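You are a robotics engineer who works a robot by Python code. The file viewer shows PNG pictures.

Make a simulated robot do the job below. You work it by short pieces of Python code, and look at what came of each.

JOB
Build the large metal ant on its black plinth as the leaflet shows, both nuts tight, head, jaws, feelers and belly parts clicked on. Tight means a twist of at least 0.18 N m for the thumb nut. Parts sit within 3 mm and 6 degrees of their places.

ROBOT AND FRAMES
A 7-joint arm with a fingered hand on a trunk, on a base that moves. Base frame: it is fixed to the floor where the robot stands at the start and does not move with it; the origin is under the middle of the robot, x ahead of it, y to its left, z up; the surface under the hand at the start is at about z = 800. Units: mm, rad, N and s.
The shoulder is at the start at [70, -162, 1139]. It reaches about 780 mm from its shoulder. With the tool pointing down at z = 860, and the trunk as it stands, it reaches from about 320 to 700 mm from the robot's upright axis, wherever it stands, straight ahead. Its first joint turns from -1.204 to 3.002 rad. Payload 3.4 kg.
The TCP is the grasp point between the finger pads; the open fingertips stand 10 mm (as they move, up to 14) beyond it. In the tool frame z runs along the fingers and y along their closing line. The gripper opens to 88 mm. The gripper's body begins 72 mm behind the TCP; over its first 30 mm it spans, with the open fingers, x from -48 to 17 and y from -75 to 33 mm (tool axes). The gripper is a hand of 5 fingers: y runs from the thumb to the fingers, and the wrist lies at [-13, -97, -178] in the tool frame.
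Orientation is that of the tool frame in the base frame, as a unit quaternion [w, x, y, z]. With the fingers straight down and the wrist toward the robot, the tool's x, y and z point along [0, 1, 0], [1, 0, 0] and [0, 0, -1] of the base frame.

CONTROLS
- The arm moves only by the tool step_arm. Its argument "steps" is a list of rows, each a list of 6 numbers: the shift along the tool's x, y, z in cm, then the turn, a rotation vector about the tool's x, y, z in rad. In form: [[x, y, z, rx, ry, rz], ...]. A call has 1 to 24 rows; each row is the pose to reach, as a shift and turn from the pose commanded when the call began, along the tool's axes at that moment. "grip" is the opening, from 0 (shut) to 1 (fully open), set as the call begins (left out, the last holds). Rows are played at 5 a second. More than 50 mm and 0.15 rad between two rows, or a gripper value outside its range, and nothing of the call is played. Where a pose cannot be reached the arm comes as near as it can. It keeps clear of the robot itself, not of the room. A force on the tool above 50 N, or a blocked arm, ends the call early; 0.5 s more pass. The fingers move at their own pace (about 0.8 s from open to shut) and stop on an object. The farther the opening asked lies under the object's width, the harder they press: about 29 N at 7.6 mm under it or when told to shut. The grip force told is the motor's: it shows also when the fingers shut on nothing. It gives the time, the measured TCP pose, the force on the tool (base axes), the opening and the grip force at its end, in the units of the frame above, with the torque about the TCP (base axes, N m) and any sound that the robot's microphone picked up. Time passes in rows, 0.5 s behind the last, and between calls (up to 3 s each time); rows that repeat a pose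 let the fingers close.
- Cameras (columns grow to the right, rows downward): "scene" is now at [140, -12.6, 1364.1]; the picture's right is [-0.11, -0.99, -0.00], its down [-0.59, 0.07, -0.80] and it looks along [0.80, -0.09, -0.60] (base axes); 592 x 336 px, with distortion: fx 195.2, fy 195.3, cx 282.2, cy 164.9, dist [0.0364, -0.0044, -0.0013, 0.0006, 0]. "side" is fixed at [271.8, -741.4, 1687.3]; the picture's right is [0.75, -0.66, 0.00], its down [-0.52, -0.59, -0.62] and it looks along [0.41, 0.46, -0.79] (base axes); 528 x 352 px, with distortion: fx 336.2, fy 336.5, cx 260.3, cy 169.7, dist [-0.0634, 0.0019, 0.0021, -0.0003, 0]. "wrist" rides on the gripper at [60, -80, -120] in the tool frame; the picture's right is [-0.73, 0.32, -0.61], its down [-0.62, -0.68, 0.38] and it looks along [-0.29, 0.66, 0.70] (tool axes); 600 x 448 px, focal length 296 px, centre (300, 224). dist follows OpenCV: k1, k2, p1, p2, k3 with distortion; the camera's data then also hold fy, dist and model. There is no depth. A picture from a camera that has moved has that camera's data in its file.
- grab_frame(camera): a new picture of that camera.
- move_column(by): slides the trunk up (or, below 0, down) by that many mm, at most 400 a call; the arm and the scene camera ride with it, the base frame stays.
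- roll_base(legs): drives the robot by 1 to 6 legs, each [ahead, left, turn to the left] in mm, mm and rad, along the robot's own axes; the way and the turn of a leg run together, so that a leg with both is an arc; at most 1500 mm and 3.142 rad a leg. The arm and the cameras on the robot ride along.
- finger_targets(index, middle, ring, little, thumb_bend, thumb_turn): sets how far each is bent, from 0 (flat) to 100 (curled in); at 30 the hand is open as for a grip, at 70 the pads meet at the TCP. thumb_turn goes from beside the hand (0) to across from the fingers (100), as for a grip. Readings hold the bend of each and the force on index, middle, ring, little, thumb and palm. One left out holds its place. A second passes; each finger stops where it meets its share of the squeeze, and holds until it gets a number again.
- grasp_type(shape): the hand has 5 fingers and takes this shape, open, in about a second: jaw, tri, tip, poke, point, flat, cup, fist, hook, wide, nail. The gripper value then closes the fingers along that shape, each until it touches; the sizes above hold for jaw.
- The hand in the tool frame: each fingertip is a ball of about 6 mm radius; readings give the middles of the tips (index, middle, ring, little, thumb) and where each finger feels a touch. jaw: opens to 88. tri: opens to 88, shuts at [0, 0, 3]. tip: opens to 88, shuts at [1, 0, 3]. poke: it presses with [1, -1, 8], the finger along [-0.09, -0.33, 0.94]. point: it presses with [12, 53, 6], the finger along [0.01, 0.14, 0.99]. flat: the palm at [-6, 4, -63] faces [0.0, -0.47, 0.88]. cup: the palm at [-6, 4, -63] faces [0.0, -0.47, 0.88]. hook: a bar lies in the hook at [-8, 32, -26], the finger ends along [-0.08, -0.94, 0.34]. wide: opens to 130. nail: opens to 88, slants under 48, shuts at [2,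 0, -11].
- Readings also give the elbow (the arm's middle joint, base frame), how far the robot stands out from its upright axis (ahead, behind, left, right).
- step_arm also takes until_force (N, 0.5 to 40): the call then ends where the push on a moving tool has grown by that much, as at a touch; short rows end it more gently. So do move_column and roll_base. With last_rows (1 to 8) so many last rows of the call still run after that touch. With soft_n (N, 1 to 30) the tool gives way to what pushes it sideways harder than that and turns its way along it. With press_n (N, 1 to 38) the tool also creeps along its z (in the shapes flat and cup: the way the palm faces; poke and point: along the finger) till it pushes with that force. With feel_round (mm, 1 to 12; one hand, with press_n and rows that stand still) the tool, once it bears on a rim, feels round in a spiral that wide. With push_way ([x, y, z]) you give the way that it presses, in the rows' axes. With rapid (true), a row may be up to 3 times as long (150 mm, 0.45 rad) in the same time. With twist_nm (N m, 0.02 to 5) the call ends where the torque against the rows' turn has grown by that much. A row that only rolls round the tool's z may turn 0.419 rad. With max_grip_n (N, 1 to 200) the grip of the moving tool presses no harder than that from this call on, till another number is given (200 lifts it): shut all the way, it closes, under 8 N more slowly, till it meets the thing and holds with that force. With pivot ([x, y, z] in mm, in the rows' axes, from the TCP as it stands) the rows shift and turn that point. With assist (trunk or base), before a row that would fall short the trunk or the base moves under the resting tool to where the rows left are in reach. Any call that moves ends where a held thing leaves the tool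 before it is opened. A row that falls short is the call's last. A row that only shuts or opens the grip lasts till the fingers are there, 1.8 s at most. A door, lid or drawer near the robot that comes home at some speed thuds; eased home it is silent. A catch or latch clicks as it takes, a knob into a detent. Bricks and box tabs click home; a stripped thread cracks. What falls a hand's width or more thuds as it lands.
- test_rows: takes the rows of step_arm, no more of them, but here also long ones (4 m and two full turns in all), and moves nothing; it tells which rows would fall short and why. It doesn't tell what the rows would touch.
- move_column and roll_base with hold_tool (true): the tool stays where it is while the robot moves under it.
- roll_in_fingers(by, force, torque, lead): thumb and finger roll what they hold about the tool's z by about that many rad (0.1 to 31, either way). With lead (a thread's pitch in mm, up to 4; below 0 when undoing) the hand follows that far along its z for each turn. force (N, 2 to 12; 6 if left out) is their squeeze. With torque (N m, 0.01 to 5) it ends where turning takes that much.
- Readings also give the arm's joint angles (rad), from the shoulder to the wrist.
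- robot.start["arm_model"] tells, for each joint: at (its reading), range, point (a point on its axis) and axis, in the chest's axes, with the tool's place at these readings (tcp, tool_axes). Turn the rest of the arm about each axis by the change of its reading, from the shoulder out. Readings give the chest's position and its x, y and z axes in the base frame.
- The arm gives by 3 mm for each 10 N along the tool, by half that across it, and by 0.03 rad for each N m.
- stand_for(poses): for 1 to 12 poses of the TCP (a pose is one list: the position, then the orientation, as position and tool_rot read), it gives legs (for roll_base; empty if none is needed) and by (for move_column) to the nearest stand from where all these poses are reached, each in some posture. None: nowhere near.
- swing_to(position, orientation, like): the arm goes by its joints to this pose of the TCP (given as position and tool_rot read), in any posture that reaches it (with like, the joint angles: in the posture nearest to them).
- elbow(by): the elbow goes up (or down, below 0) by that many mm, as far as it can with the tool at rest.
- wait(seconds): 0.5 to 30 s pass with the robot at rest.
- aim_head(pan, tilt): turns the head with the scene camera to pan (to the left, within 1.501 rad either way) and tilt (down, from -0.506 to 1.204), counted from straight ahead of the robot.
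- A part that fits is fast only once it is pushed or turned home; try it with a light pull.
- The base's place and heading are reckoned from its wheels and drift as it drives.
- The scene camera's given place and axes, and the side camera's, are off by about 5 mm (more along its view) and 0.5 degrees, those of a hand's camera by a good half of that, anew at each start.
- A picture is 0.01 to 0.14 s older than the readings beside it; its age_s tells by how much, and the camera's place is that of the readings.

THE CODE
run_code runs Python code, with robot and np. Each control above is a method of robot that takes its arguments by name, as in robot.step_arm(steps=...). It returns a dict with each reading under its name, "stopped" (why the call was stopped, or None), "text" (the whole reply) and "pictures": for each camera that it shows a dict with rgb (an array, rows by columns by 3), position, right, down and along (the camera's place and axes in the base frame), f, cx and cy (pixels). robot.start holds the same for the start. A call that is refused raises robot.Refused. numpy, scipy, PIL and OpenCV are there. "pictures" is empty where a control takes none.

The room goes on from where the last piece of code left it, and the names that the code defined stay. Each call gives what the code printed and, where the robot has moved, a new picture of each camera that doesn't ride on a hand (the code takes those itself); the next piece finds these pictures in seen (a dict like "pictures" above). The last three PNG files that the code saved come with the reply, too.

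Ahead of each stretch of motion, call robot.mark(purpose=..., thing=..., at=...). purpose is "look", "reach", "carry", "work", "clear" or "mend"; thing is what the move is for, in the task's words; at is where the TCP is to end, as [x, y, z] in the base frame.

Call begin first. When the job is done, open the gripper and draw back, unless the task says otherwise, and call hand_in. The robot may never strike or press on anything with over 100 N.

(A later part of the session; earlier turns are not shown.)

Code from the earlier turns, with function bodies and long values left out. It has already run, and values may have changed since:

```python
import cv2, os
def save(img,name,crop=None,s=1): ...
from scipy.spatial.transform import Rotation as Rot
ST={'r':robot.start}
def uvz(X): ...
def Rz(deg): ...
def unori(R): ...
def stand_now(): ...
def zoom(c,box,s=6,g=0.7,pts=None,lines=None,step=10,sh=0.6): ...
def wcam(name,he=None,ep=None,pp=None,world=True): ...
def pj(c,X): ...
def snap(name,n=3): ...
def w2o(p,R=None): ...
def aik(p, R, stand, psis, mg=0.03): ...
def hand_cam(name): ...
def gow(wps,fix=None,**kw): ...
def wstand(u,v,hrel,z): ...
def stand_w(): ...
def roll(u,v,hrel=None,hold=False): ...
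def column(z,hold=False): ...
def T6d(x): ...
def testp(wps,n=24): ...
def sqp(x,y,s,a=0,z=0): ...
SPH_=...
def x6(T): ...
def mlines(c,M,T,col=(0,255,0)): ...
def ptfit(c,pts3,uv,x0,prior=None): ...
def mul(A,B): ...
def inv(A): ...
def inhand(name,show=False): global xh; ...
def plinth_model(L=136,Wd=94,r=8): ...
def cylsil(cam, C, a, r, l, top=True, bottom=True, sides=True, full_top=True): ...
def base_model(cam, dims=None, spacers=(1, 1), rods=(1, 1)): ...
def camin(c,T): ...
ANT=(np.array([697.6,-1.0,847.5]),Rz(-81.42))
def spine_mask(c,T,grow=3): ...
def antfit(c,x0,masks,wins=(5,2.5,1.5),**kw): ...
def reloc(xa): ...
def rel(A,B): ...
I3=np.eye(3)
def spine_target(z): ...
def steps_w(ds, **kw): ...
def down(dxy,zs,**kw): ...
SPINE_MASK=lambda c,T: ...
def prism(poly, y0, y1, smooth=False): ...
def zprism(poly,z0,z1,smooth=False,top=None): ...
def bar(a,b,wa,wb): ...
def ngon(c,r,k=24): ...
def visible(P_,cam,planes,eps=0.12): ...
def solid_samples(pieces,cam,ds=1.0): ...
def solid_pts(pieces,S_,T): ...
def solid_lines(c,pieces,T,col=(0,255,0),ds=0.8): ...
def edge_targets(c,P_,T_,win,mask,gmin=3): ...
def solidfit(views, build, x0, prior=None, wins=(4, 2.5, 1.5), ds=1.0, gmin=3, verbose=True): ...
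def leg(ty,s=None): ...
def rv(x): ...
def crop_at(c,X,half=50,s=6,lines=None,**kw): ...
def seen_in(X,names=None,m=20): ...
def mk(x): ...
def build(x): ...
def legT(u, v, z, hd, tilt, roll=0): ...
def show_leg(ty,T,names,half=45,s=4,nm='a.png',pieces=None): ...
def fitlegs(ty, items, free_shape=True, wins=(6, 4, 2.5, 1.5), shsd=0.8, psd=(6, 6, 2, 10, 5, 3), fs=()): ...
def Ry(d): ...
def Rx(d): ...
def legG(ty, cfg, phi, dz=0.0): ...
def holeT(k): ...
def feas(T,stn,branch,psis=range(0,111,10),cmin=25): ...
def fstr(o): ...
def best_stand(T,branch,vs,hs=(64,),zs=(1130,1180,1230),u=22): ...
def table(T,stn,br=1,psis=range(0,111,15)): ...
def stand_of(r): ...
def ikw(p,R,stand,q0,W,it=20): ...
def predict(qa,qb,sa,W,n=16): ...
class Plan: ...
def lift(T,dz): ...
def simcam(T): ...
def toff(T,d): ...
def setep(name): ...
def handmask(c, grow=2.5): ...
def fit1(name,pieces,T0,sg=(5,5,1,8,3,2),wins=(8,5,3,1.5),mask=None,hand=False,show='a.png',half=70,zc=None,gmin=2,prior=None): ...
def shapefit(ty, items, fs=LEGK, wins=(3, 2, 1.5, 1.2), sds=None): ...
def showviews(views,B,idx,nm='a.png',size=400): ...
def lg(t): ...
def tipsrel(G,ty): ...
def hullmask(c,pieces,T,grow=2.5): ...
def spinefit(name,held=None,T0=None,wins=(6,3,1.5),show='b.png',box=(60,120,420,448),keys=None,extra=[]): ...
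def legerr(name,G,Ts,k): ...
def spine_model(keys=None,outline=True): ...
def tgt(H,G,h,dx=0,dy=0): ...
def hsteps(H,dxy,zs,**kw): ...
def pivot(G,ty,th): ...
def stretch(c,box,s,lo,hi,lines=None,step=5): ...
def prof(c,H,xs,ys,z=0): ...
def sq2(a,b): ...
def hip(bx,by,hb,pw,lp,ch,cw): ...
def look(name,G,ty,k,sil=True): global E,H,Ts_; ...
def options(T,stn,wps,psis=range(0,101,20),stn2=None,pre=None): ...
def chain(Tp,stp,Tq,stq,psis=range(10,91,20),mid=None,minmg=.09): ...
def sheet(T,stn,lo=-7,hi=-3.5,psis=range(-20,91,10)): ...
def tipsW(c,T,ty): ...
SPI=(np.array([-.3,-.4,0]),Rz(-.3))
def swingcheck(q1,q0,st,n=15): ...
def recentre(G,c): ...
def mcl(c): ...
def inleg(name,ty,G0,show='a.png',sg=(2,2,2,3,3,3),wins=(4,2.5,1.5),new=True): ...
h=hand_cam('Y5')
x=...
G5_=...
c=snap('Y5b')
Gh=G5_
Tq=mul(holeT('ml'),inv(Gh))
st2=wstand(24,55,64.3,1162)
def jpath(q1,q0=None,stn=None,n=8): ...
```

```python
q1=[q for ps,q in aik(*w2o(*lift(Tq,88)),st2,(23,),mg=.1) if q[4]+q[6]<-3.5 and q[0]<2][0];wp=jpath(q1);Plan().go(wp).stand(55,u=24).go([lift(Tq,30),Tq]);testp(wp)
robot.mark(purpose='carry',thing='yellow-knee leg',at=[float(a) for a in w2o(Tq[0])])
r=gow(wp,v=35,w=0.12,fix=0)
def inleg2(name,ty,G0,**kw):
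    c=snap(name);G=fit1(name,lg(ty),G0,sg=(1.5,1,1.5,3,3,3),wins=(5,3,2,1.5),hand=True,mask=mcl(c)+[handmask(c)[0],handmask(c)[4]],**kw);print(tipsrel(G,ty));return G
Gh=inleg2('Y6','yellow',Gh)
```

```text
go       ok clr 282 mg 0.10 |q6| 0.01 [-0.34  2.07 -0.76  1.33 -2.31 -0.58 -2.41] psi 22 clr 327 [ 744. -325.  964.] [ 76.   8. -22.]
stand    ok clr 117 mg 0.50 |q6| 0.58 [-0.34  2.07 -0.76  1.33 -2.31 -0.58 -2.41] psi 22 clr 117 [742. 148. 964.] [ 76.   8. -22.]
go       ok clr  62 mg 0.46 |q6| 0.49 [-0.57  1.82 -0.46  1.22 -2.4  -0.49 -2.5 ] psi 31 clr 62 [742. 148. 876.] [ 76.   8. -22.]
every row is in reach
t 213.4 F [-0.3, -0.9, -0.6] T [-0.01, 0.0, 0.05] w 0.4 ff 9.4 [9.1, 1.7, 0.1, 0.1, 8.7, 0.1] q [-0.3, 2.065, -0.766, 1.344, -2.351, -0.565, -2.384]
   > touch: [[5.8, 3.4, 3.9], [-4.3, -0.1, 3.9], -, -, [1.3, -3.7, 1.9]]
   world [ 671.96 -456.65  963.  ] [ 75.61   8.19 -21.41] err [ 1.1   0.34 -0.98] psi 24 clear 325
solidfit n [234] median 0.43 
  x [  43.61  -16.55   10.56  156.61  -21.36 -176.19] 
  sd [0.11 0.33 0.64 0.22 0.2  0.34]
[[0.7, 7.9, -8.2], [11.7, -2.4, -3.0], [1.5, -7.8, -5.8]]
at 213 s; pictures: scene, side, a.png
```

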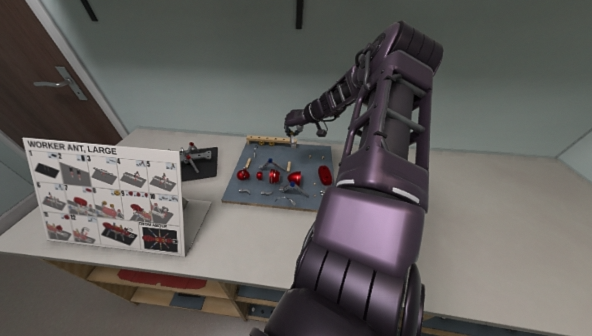

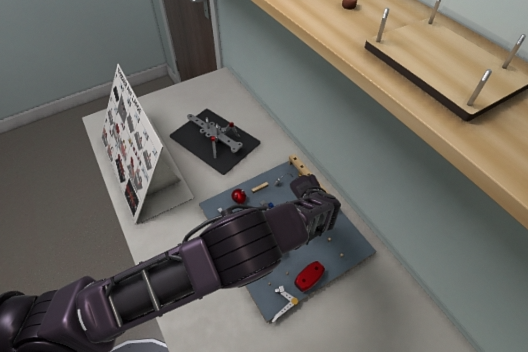

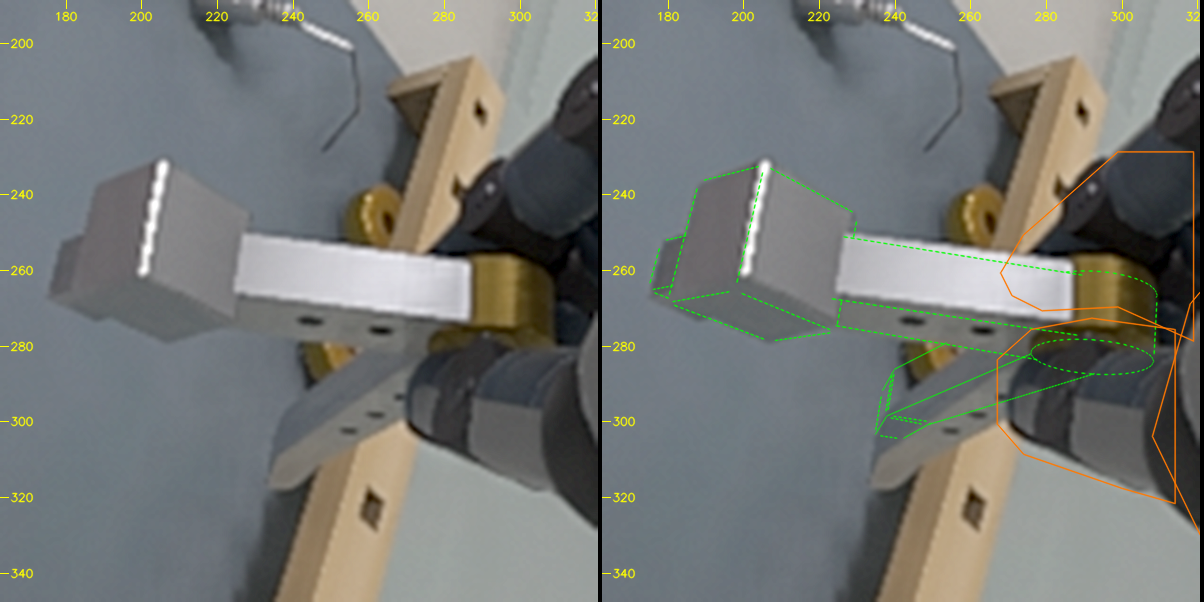

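```python
h=hand_cam('Y6');print(ST['r']['fingertips'],ST['r']['bend'])
x=ptfit(h,[[-7.9,7.7,11.4],[-7.9,-7.7,11.4],[7.9,7.7,11.4],[7.9,-7.7,11.4],[69,-4,-37],[-7.9,7.7,0],[7.9,-7.7,0]],np.array([[206,230],[200,262],[228,245],[224,273],[236,318],[188,238],[207,279]]),x6(Gh),prior=lambda x:(x-x6(Gh))/30)
Gh=fit1('Y6',lg('yellow'),T6d(x),sg=(3,3,3,5,5,5),wins=(4,3,2,1.5),hand=True,mask=[mcl(h)[0],handmask(h)[0],handmask(h)[4]]);print(tipsrel(Gh,'yellow'))
Tq=mul(holeT('ml'),inv(Gh));print(uvz(Tq[0]),unori(Tq[1]))
for v in (0,55): Plan().stand(v,u=24).go([lift(Tq,70),lift(Tq,30),Tq])
```

```text
[[7.1, 6.3, 3.7], [-8.0, 1.2, 3.5], [-21.7, -3.7, -54.8], [-31.7, -5.6, -58.5], [-0.3, -7.8, 2.7]] [67.0, 72.0, 100.0, 100.0, 68.0, 100.0]
ptfit [  42.74  -14.58   15.17  160.95  -20.6  -185.87] rms 0.7108611254943806
solidfit n [363] median 0.21 
  x [ 43.37 -16.4   11.59 160.39 -21.29 175.21] 
  sd [0.1  0.27 0.52 0.19 0.14 0.25]
[[-0.4, 7.3, -6.4], [11.2, -2.9, -2.5], [1.4, -8.6, -6.0]]
[743.22 147.15 875.11] [ 79.66  11.54 -18.61]
stand    ok clr 117 mg 0.50 |q6| 0.56 [-0.3   2.06 -0.77  1.34 -2.35 -0.56 -2.38] psi 24 clr 117 [741.  93. 967.] [ 76.   8. -22.]
go       ok clr  59 mg 0.13 |q6| 0.57 [-1.02  1.89 -0.05  1.07 -2.39 -0.62 -2.39] psi 28 clr 59 [743. 147. 875.] [ 80.  12. -19.]
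stand    ok clr 117 mg 0.50 |q6| 0.56 [-0.3   2.06 -0.77  1.34 -2.35 -0.56 -2.38] psi 24 clr 117 [741. 148. 967.] [ 76.   8. -22.]
go       ok clr  55 mg 0.33 |q6| 0.58 [-0.74  1.78 -0.28  1.07 -2.53 -0.68 -2.37] psi 32 clr 55 [743. 147. 875.] [ 80.  12. -19.]
at 213 s; pictures: a.png
```

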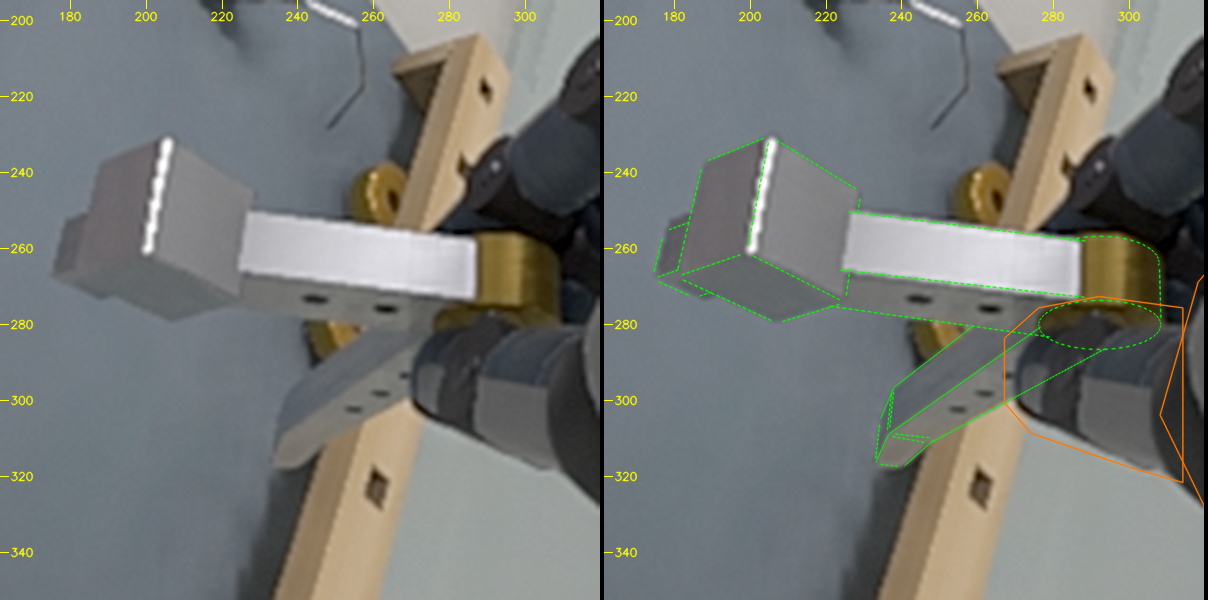

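```python
r=roll(24,60)
c=snap('Y7');Gh=fit1('Y7',lg('yellow'),Gh,sg=(1.5,1,1.5,4,4,4),wins=(6,4,2,1.5),hand=True,mask=[mcl(c)[0],handmask(c)[0],handmask(c)[4]]);print(tipsrel(Gh,'yellow'))
save(zoom(c,(0,0,400,448),2.5,lines=mlines(c,spine_model(),mul(ANT,SPI)),step=20),'b.png')
```

```text
t 216.3 F [-0.5, -0.3, 0.2] T [-0.01, -0.03, 0.03] w 0.7 ff 9.1 [8.6, 2.1, 0.1, 0.1, 8.0, 0.0] q [-0.295, 2.061, -0.764, 1.349, -2.349, -0.555, -2.393]
   > touch: [[5.2, 4.6, 3.9], [-4.0, 1.2, 6.7], -, -, [1.2, -4.7, 1.8]]
stand uv [  25.92   54.05 1159.9 ] hrel 63.12563825447033 elbow [463.1, -124.1, 1277.7]
   world [755.92  -5.29 965.2 ] [743.76 135.15 965.2 ] [ 75.04   8.34 -21.62] stand [  23.89   49.31   63.96 1159.9 ]
solidfit n [361] median 0.19 
  x [ 41.72 -19.05  11.17 156.24 -22.27 176.4 ] 
  sd [0.1  0.25 0.5  0.16 0.14 0.23]
[[-0.5, 7.8, -6.3], [11.2, -2.3, -1.8], [0.5, -8.6, -5.1]]
at 216 s; pictures: scene, side, a.png, b.png
```

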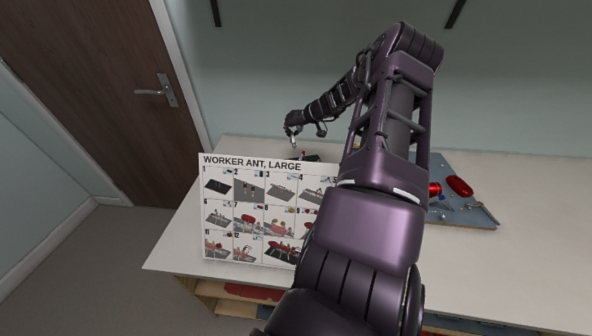

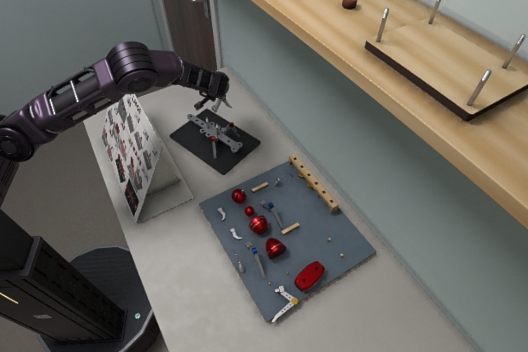

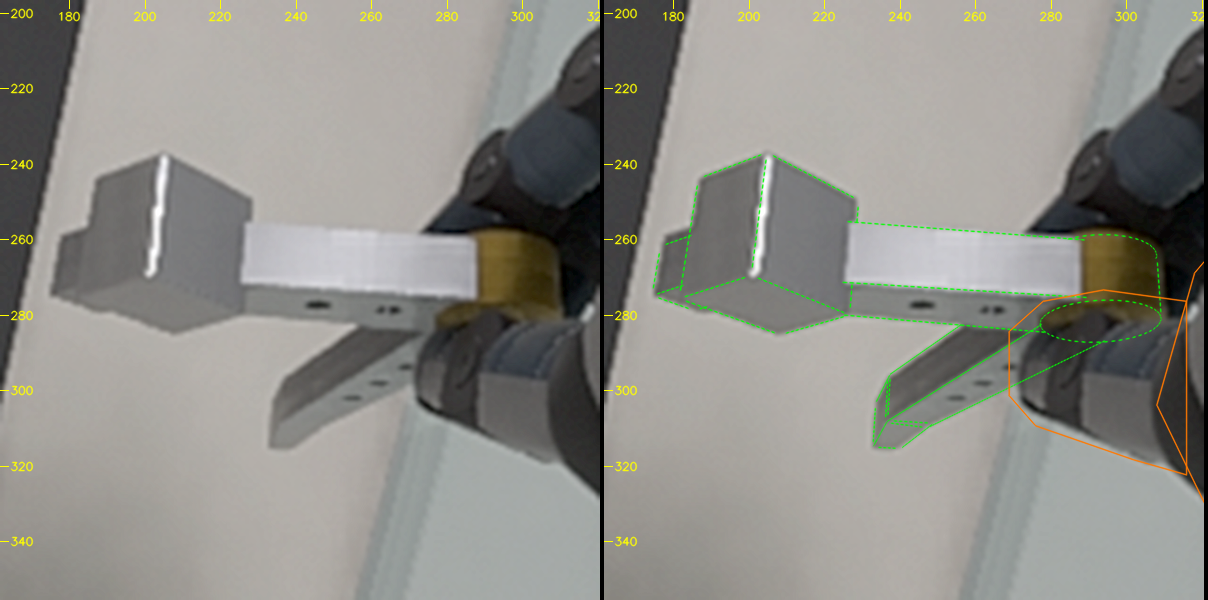

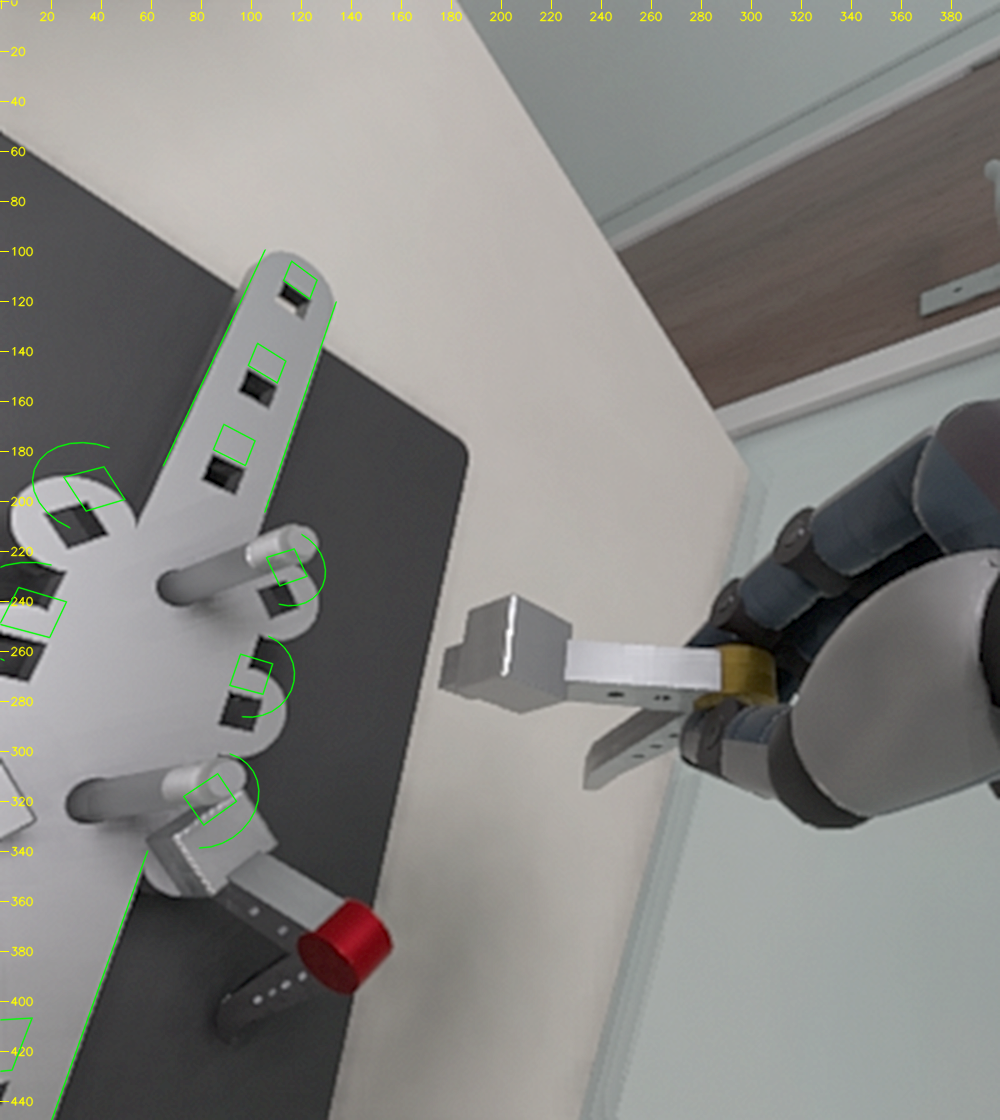

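```python
src=r'''
def spine_pts(name,pts,held=None):
    c=wcam(name);T0=mul(ANT,SPI);x0=x6(T0)
    x=ptfit(c,[list(SPH_[k])+[0] for k in pts],np.array(list(pts.values()),float),x0,prior=lambda x:(x-np.r_[x0[:2],846.3,x0[3],0,.7])/[20,20,.7,1.5,.2,.2])
    return spinefit(name,held,T6d(x),wins=(3,2,1.5),show=None)
def relocS(Ts):
    Ta=mul(Ts,inv(SPI));reloc(x6(Ta))
'''
open('lib34.py','w').write(src);exec(src)
Ts_=spine_pts('Y7',dict(b3=(118,117),b2=(103,155),b1=(89,189),hr=(30,209),hl=(111,239),ml=(96,285)),(lg('yellow'),Gh));relocS(Ts_)
Ts_=spinefit('Y7',(lg('yellow'),Gh),None,wins=(3,1.5),show=None);H,L,E=legerr('Y7',Gh,Ts_,'ml')
wp=[tgt(H,Gh,60,3,1),tgt(H,Gh,27,1,0.5)];Plan().go(wp).go([tgt(H,Gh,0)])
r=gow(wp,v=22,fix=0)
def look2(name,G,ty,k,wins=(5,3,1.5),lo=10,hi=130,sg=(1.5,1,1.5,4,4,4)):
    global Ts_,H,E
    c=snap(name);G=fit1(name,lg(ty),G,sg=sg,wins=wins,hand=True,mask=[mcl(c)[0],handmask(c)[0],handmask(c)[4]]);print(tipsrel(G,ty))
    Ts_=spinefit(name,(lg(ty),G),Ts_,wins=(4,2,1.5),show=None);H,L,E=legerr(name,G,Ts_,k);print('cam',camin(c,H).round())
    uv=pj(c,H[0]);save(stretch(c,(uv[0]-22,uv[1]-25,uv[0]+38,uv[1]+22),15,lo,hi,lines=[(pj(c,sqp(0,0,8.1)@H[1].T+H[0]),(255,0,0))]),'b.png')
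    return G
Gh=look2('Y8',Gh,'yellow','ml')
```

```text
ptfit [698.16 -10.5  848.79 -81.59   0.53   0.69] rms 0.7997501211132542
edgefit n 546 median 0.10 x [698.08 -10.82 849.54 -81.8   -0.06   0.25] sd [0.11 0.12 0.31 0.07 0.16 0.23]
epoch 9 [ 0.02 14.65] 0.92
edgefit n 547 median 0.11 x [697.16  -0.76 849.53 -81.72  -0.06   0.26] sd [0.11 0.12 0.31 0.07 0.16 0.23]
leg in hole frame [-1.29 -3.13 87.33 -1.15 -0.55 -4.36] peg tip [-1.19 -4.02 75.66]
go       ok clr  73 mg 0.44 |q6| 0.56 [-0.47  1.86 -0.56  1.19 -2.42 -0.61 -2.4 ] psi 30 clr 73 [743. 148. 905.] [ 76.  12. -19.]
go       ok clr  54 mg 0.38 |q6| 0.59 [-0.59  1.78 -0.4   1.14 -2.49 -0.59 -2.41] psi 33 clr 54 [742. 147. 878.] [ 76.  12. -19.]
t 218.0 F [-0.1, 0.6, -0.9] T [0.02, -0.02, -0.04] w 1.9 ff 12.2 [11.7, 1.7, 0.0, 0.1, 11.6, 0.1] q [-0.442, 1.857, -0.572, 1.211, -2.417, -0.585, -2.423]
   > touch: [[3.4, 4.8, 4.2], [-5.9, -0.6, 0.0], -, -, [1.1, -4.8, 1.8]]
   world [758.13   9.21 902.2 ] [ 75.84  11.89 -19.58] err [ 0.69  1.74 -2.31] psi 31 clear 74
solidfit n [124] median 0.61 
  x [ 42.74 -18.76  10.23 156.99 -21.3  176.3 ] 
  sd [0.21 0.43 0.7  0.3  0.56 0.47]
[[4.0, 7.3, -6.3], [10.2, -6.7, -1.0], [1.7, -9.8, -6.5]]
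edgefit n 586 median 0.13 x [697.38  -0.33 847.24 -81.74  -0.18   0.14] sd [0.06 0.1  0.17 0.04 0.09 0.14]
leg in hole frame [ 0.47  2.27 27.6  -0.84 -1.08  0.  ] peg tip [ 0.7   2.27 15.9 ]
cam [-87. -54. 130.]
at 218 s; pictures: scene, side, a.png, b.png
```

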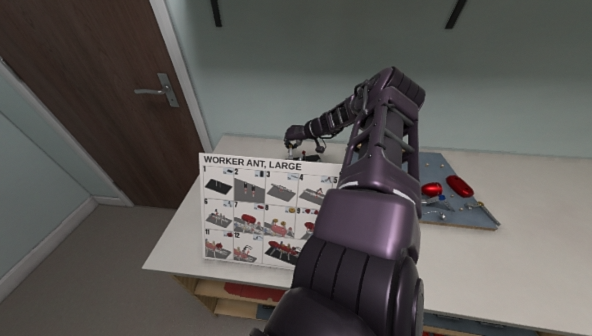

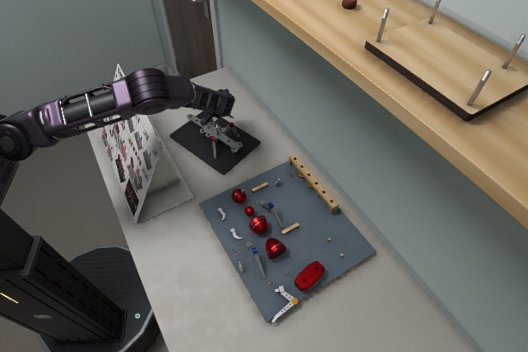

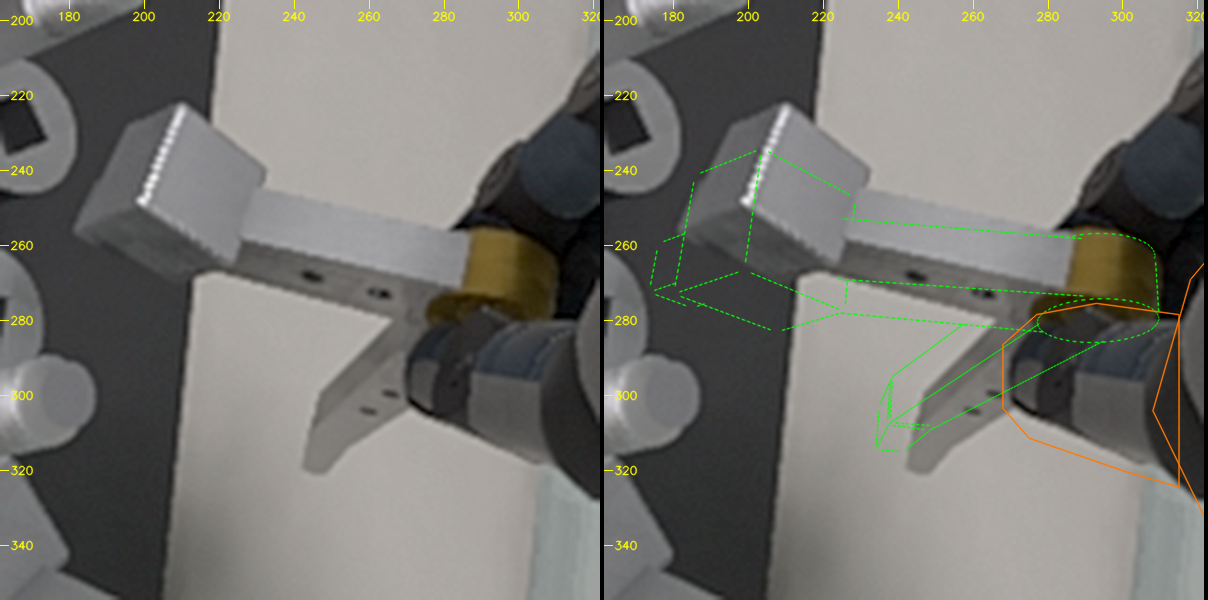

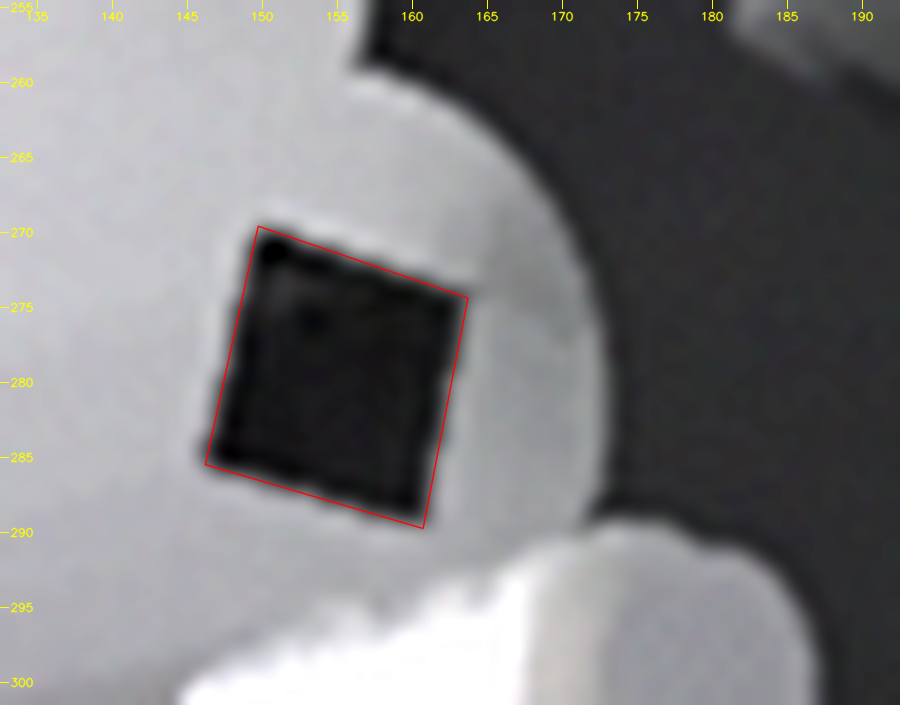

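```python
src=r'''
def coarse(c,pieces,T0,piv,rng=(14,14,14),tr=2.0,mask=None,n=2500,seed=0,keep=1):
    G=cv2.GaussianBlur(c['rgb'].astype(np.float32),(0,0),1.0);gx=cv2.Sobel(G,cv2.CV_32F,1,0)/8;gy=cv2.Sobel(G,cv2.CV_32F,0,1)/8
    M=np.ones(G.shape[:2],np.uint8)
    for m in (mask or []): cv2.fillPoly(M,[np.round(m).astype(np.int32)],0)
    P_,T_=solid_pts(pieces,solid_samples(pieces,camin(c,T0),2.0),T0);rs=np.random.RandomState(seed);piv=np.array(piv,float);tr=np.ones(3)*tr
    def sc(y):
        R=Rot.from_rotvec(T0[1]@np.radians(y[:3])).as_matrix();Q=(P_-piv)@R.T+piv+y[3:];uv=pj(c,Q);t=pj(c,Q+T_@R.T*.2)-uv;t/=np.linalg.norm(t,axis=1)[:,None]+1e-9
        i=np.clip(uv[:,1].round().astype(int),0,447);j=np.clip(uv[:,0].round().astype(int),0,599);g=np.linalg.norm(gx[i,j]*-t[:,1:]+gy[i,j]*t[:,:1],axis=1);m=M[i,j]
        return (np.sqrt(np.minimum(g,25))*m).sum()/(m.sum()+10)
    s0=np.r_[rng,tr];Y=rs.uniform(-1,1,(n,6))*s0;S=np.array([sc(y) for y in Y])
    for f in (.25,.12,.06):
        b=Y[np.argsort(-S)[:12]];Y=np.r_[b,np.repeat(b,50,0)+rs.randn(600,6)*s0*f];S=np.array([sc(y) for y in Y])
    y=Y[S.argmax()];R=Rot.from_rotvec(T0[1]@np.radians(y[:3])).as_matrix();print('coarse',y.round(1),round(S.max(),2),'from',round(sc(np.zeros(6)),2))
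    return (R@(T0[0]-piv)+piv+y[3:],R@T0[1])
def inleg3(name,ty,G0,new=True,wide=True,show='a.png',pinch=False):
    c=snap(name) if new else wcam(name);h=hand_cam(name);m=[mcl(c)[0],handmask(c)[0],handmask(c)[4]]+([] if pinch else [mcl(c)[1]]);t=np.array(c['r']['fingertips'])[[0,1,4]]
    if wide: G0=coarse(h,lg(ty),G0,[0,0,3],mask=m,tr=[2,2.5,1.5])
    def pr(x):
        G=T6d(x);y=(t-G[0])@G[1][:,1];return [((y[0] if pinch else (y[0]+y[1])/2)+y[2]-(0 if pinch else 0.3)*np.sign(y[0]))/.5]
    G=fit1(name,lg(ty),G0,sg=(2,2,2,4,4,4),wins=(3,2,1.5),hand=True,mask=m,show=show,prior=pr);print(tipsrel(G,ty));return G
def look3(name,G,ty,k,new=True,wide=True,pinch=False,lo=10,hi=130):
    global Ts_,H,E
    G=inleg3(name,ty,G,new=new,wide=wide,pinch=pinch);c=wcam(name)
    Ts_=spinefit(name,(lg(ty),G),Ts_,wins=(4,2,1.5),show=None);H,L,E=legerr(name,G,Ts_,k);print('cam',camin(c,H).round(),c['r']['fingertips'][0],c['r']['fingertips'][1],c['r']['fingertips'][4])
    uv=pj(c,H[0]);save(stretch(c,(uv[0]-22,uv[1]-25,uv[0]+38,uv[1]+22),15,lo,hi,lines=[(pj(c,sqp(0,0,8.1)@H[1].T+H[0]),(255,0,0))]),'b.png')
    return G
'''
open('lib35.py','w').write(src);exec(src)
Gh=look3('Y8',Gh,'yellow','ml',new=False,pinch=True)
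Tn=tgt(H,Gh,0);print(uvz(Tn[0]),unori(Tn[1]));Plan().go([tgt(H,Gh,16)]).go([Tn])
```

```text
coarse [  4.7  -4.7 -11.7  -0.8  -1.4  -1.4] 3.83 from 1.59
solidfit n [356] median 0.21 
  x [ 43.95  -9.86  14.07 169.14 -15.55 177.36] 
  sd [0.08 0.2  0.34 0.19 0.14 0.24]
[[1.8, 8.3, -7.8], [11.1, -3.6, -2.0], [3.1, -8.9, -6.5]]
edgefit n 586 median 0.13 x [697.38  -0.33 847.25 -81.74  -0.18   0.14] sd [0.06 0.1  0.17 0.04 0.09 0.13]
leg in hole frame [  4.25  11.04  25.51 -12.93  -5.6    5.63] peg tip [ 5.61 11.9  13.92]
cam [-87. -54. 130.] [3.9, 7.3, 3.7] [-8.8, -2.1, 0.1] [-1.1, -9.2, 2.0]
[743.32 149.4  873.05] [ 87.77   5.34 -14.97]
go       ok clr  58 mg 0.12 |q6| 0.60 [-1.03  1.91 -0.16  0.86 -2.59 -0.93 -2.24] psi 20 clr 58 [743. 149. 889.] [ 88.   5. -15.]
go       FAIL clr  47 mg 0.02 |q6| 0.90 [-1.13  1.87 -0.    0.84 -2.68 -0.9  -2.23] psi 25 clr 47 [742. 149. 874.] [ 88.   5. -15.]
at 218 s; pictures: a.png, b.png
```

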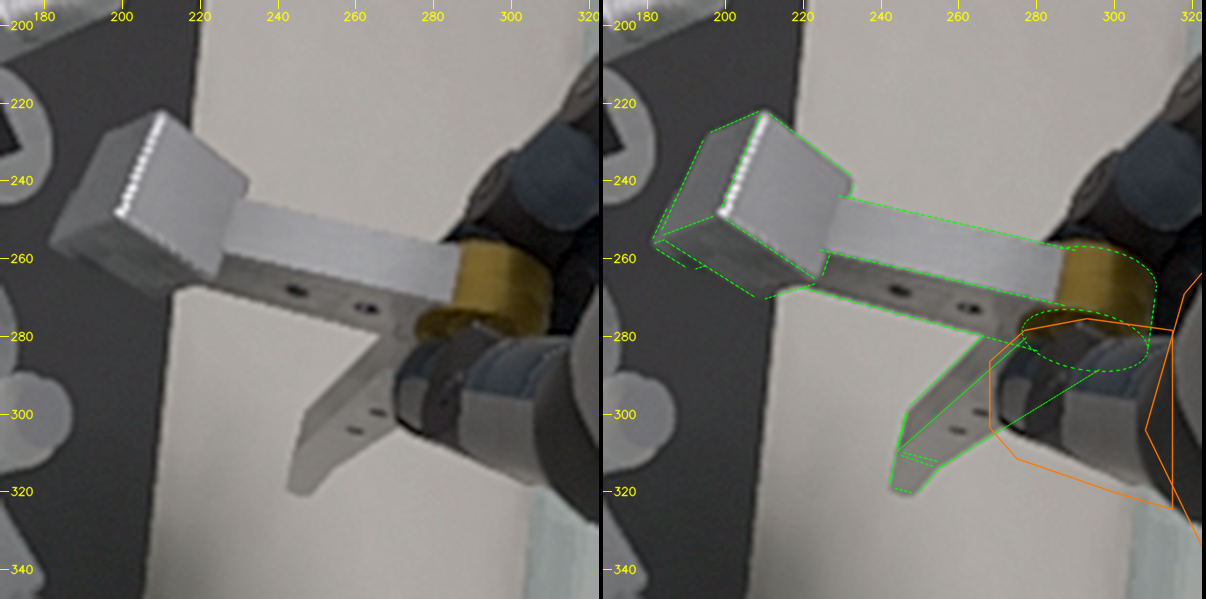

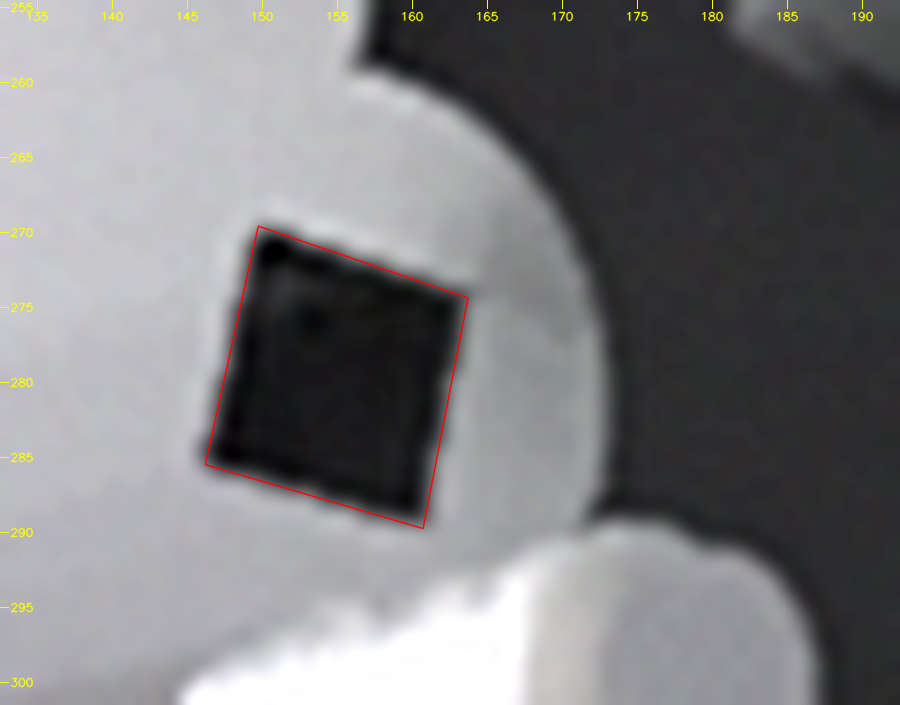

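```python
print(stand_w())
G2=mul((np.array([0,0,3.]),Rz(9)),mul((np.array([0,0,-3.]),I3),Gh))
for G_ in (Gh,G2):
    Tn=tgt(H,G_,0);print(unori(Tn[1]))
    for z in (1110,1135,1160):
        print('  ',z,[(v,sheet(Tn,wstand(26,v,64.2,z),hi=0)) for v in (60,110,160)])
P=Plan().stand(120,u=26,hold=True).go([tgt(H,Gh,16)]);P.copy().go([tgt(H,Gh,0)]);P.copy().go([tgt(H,G2,16),tgt(H,G2,0)])
```

```text
[  21.22   58.04   64.04 1160.7 ]
[ 87.77   5.34 -14.97]
   1110 [(60, 'psi10 0.32 (-10,0,10,20) [-2.39 -0.98 -2.31]'), (110, 'psi10 0.36 (-10,0,10,20) [-2.43 -1.05 -2.35]'), (160, 'psi10 0.26 (-10,0,10,20) [-2.47 -1.15 -2.36]')]
   1135 [(60, 'psi20 0.26 (0,10,20) [-2.58 -0.91 -2.26]'), (110, 'psi10 0.30 (-20,0,10,20) [-2.42 -1.04 -2.37]'), (160, 'psi10 0.27 (-10,0,10,20) [-2.47 -1.14 -2.38]')]
   1160 [(60, 'psi30 0.08 () [-2.79 -0.87 -2.19]'), (110, 'psi20 0.18 (20) [-2.61 -0.99 -2.32]'), (160, 'psi20 0.21 (10,20) [-2.65 -1.1  -2.33]')]
[ 96.47   2.96 -15.6 ]
   1110 [(60, 'psi10 0.20 (-20,0,10,20) [-2.49 -1.1  -2.33]'), (110, 'psi10 0.23 (-10,0,10) [-2.53 -1.18 -2.37]'), (160, '--')]
   1135 [(60, 'psi20 0.09 () [-2.68 -1.05 -2.28]'), (110, 'psi20 0.15 (10,20) [-2.71 -1.13 -2.33]'), (160, '--')]
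   1160 [(60, '--'), (110, '--'), (160, '--')]
stand    ok clr  75 mg 0.45 |q6| 0.60 [-0.25  1.87 -0.92  1.2  -2.29 -0.75 -2.54] psi 22 clr 77 [741. 150. 905.] [ 76.  12. -20.]
go       ok clr  55 mg 0.13 |q6| 0.75 [-0.74  1.78 -0.38  0.86 -2.73 -0.99 -2.26] psi 26 clr 55 [743. 149. 889.] [ 88.   5. -15.]
go       ok clr  43 mg 0.11 |q6| 0.99 [-0.92  1.75 -0.19  0.82 -2.75 -0.99 -2.27] psi 27 clr 43 [743. 149. 873.] [ 88.   5. -15.]
go       FAIL clr  36 mg 0.02 |q6| 1.00 [-1.13  1.77 -0.    0.72 -2.81 -1.11 -2.33] psi 25 clr 36 [741. 149. 874.] [ 96.   3. -16.]
at 218 s; pictures: none, as the robot has not moved
```

```python
for z in (1105,1120):
    P=Plan().stand(z=z,hold=True)
    for ps in (None,10):
        P1=P.copy()
        if ps is not None: P1.elbow(ps)
        P1.copy().go([tgt(H,Gh,16),tgt(H,Gh,0)]);P1.copy().go([tgt(H,G2,16),tgt(H,G2,0)])
```

```text
stand    ok clr  64 mg 0.45 |q6| 0.59 [-0.32  2.01 -0.74  1.27 -2.36 -0.64 -2.37] psi 25 clr 64 [741. 150. 905.] [ 76.  12. -20.]
go       ok clr  32 mg 0.31 |q6| 0.65 [-0.8   1.98 -0.41  0.93 -2.55 -0.96 -2.22] psi 17 clr 32 [743. 149. 873.] [ 88.   5. -15.]
go       ok clr  18 mg 0.19 |q6| 0.65 [-0.96  1.98 -0.3   0.78 -2.59 -1.11 -2.27] psi 15 clr 18 [743. 149. 873.] [ 96.   3. -16.]
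elb+11   ok clr  65 mg 0.45 |q6| 0.65 [-0.53  2.11 -0.77  1.27 -2.03 -0.78 -2.52] psi 10 clr 73 [741. 150. 905.] [ 76.  12. -20.]
go       ok clr  35 mg 0.23 |q6| 0.79 [-0.93  2.08 -0.56  0.93 -2.23 -1.05 -2.34] psi 1 clr 35 [743. 149. 873.] [ 88.   5. -15.]
go       ok clr  20 mg 0.10 |q6| 0.79 [-1.05  2.07 -0.49  0.78 -2.29 -1.18 -2.37] psi -1 clr 20 [743. 149. 873.] [ 96.   3. -16.]
stand    ok clr  68 mg 0.45 |q6| 0.59 [-0.34  1.97 -0.7   1.26 -2.37 -0.62 -2.39] psi 27 clr 68 [741. 150. 905.] [ 76.  12. -20.]
go       ok clr  36 mg 0.28 |q6| 0.64 [-0.88  1.95 -0.33  0.91 -2.56 -0.95 -2.23] psi 18 clr 36 [743. 149. 873.] [ 88.   5. -15.]
go       ok clr  23 mg 0.10 |q6| 0.63 [-1.05  1.97 -0.22  0.76 -2.59 -1.1  -2.28] psi 15 clr 23 [743. 149. 873.] [ 96.   3. -16.]
elb+12   ok clr  69 mg 0.45 |q6| 0.64 [-0.58  2.09 -0.74  1.26 -2.01 -0.78 -2.55] psi 10 clr 77 [741. 150. 905.] [ 76.  12. -20.]
go       ok clr  40 mg 0.16 |q6| 0.78 [-1.    2.06 -0.51  0.91 -2.22 -1.05 -2.36] psi 0 clr 40 [743. 149. 873.] [ 88.   5. -15.]
go       ok clr  24 mg 0.10 |q6| 0.78 [-1.05  1.97 -0.24  0.76 -2.57 -1.1  -2.29] psi 14 clr 24 [743. 149. 873.] [ 96.   3. -16.]
at 218 s; pictures: none, as the robot has not moved
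```

```python
r=column(1115,hold=True)
Gh=look3('Y9',Gh,'yellow','ml',pinch=True)
Tn=tgt(H,Gh,0);print(uvz(Tn[0]),unori(Tn[1]));Plan().go([tgt(H,Gh,16)]).go([Tn])
```

```text
t 219.4 F [0.2, -0.4, -0.1] T [0.02, 0.01, 0.01] w 0.0 ff 8.8 [8.2, 0.0, 0.0, 0.1, 9.0, 0.1] q [-0.328, 1.981, -0.719, 1.269, -2.367, -0.628, -2.381]
   > touch: [[7.0, 4.2, 3.8], -, -, -, [2.0, -5.7, 2.5]]
   world [758.61  10.01 902.7 ] [ 75.84  11.89 -19.58] chest 1114.7
coarse [-4.6  3.1  9.1  2.1  0.2  1.3] 3.97 from 1.74
solidfit n [374] median 0.25 
  x [ 44.35 -17.36  11.74 159.89 -18.81 176.06] 
  sd [0.08 0.18 0.34 0.16 0.13 0.21]
[[0.9, 8.4, -7.7], [11.2, -6.5, -1.7], [2.1, -9.6, -7.1]]
edgefit n 583 median 0.12 x [698.08   0.38 847.08 -81.75  -0.22   0.13] sd [0.06 0.11 0.17 0.04 0.09 0.13]
leg in hole frame [ 0.02  4.41 26.64 -3.75 -3.38  0.91] peg tip [ 0.71  4.55 14.96]
cam [-87. -54. 131.] [8.1, 6.4, 3.6] [-8.1, -3.0, 0.3] [0.3, -9.8, 2.3]
[745.8  149.86 873.7 ] [ 78.99   9.92 -16.62]
go       ok clr  55 mg 0.40 |q6| 0.64 [-0.56  1.96 -0.56  1.1  -2.46 -0.77 -2.26] psi 23 clr 55 [746. 150. 890.] [ 79.  10. -17.]
go       ok clr  44 mg 0.39 |q6| 0.76 [-0.62  1.92 -0.49  1.08 -2.48 -0.76 -2.27] psi 24 clr 44 [746. 150. 874.] [ 79.  10. -17.]
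at 219 s; pictures: scene, side, a.png, b.png
```

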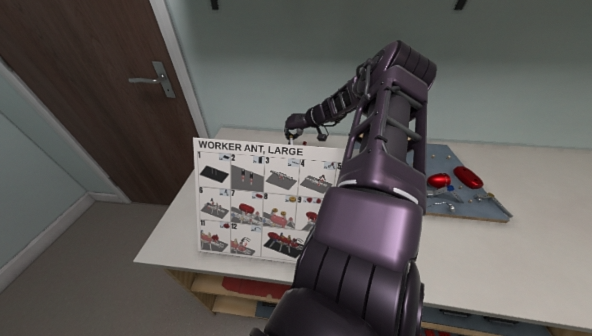

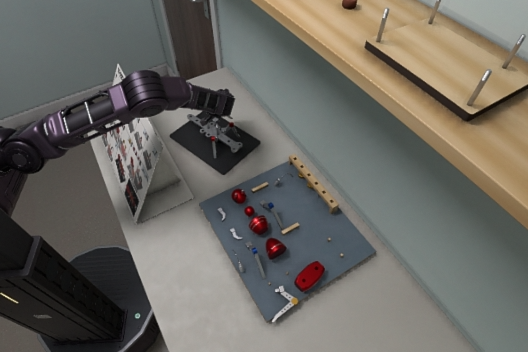

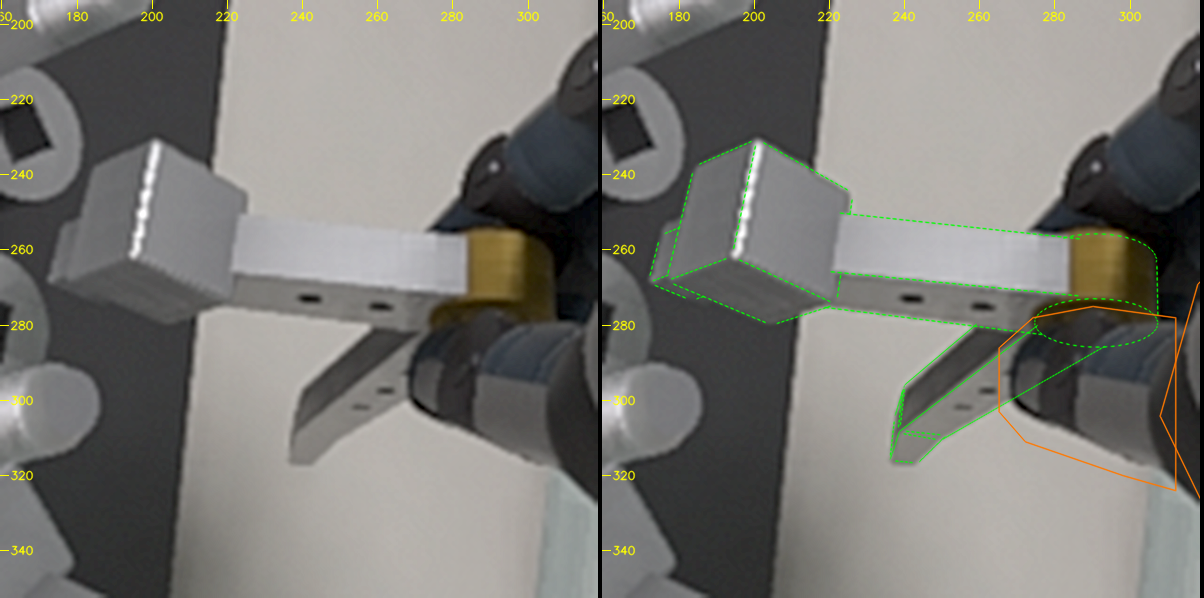

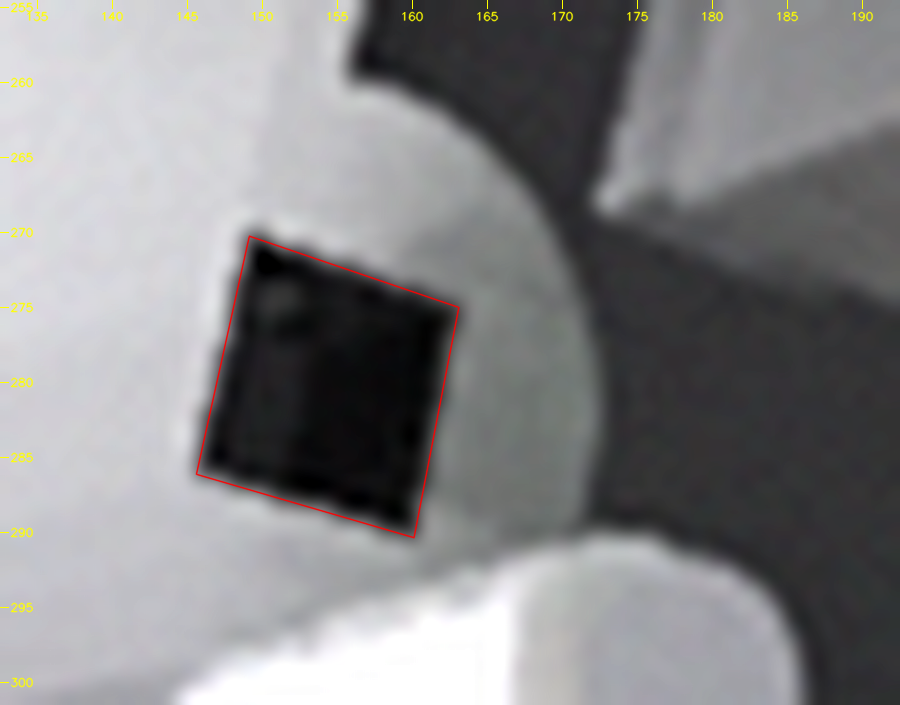

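```python
r=gow([tgt(H,Gh,20,0.6,-0.2),tgt(H,Gh,15.5,0.6,-0.2)],v=6,w=0.05,fix=0)
G9=Gh;Gh=look3('Y10',Gh,'yellow','ml',pinch=True,hi=160);legerr('Y10',G9,Ts_,'ml');
```

```text
t 221.1 F [0.1, -0.9, -0.7] T [0.02, 0.0, 0.01] w 0.5 ff 13.1 [9.5, 0.1, 0.0, 0.1, 11.3, 0.1] q [-0.522, 1.957, -0.588, 1.124, -2.457, -0.757, -2.278]
   > touch: [[6.6, 2.8, 2.9], -, -, -, [-0.6, -5.5, 2.2]]
   world [761.74   8.56 888.1 ] [ 79.17  10.36 -16.81] err [ 0.5  -0.17 -1.1 ] psi 23 clear 58
coarse [-1.3 -0.6  8.3 -0.8  0.6  1.6] 4.02 from 2.75
solidfit n [344] median 0.25 
  x [ 40.68 -23.45  12.41 150.39 -18.11 177.98] 
  sd [0.1  0.19 0.38 0.15 0.15 0.2 ]
[[1.8, 8.3, -7.2], [9.5, -7.6, -1.2], [1.5, -8.6, -6.3]]
edgefit n 564 median 0.13 x [698.41   0.39 845.99 -81.59  -0.08   0.26] sd [0.05 0.12 0.16 0.04 0.08 0.15]
leg in hole frame [ 2.43 -7.31 14.51  8.96 -1.29 -0.99] peg tip [ 2.72 -7.47  2.82]
cam [-76. -63. 124.] [7.6, 5.8, 3.3] [-8.3, -3.2, -0.6] [-0.9, -8.8, 1.8]
leg in hole frame [ 0.93 -0.36 15.22 -0.02 -0.19  0.22] peg tip [ 0.97 -0.32  3.52]
at 221 s; pictures: scene, side, a.png, b.png
```

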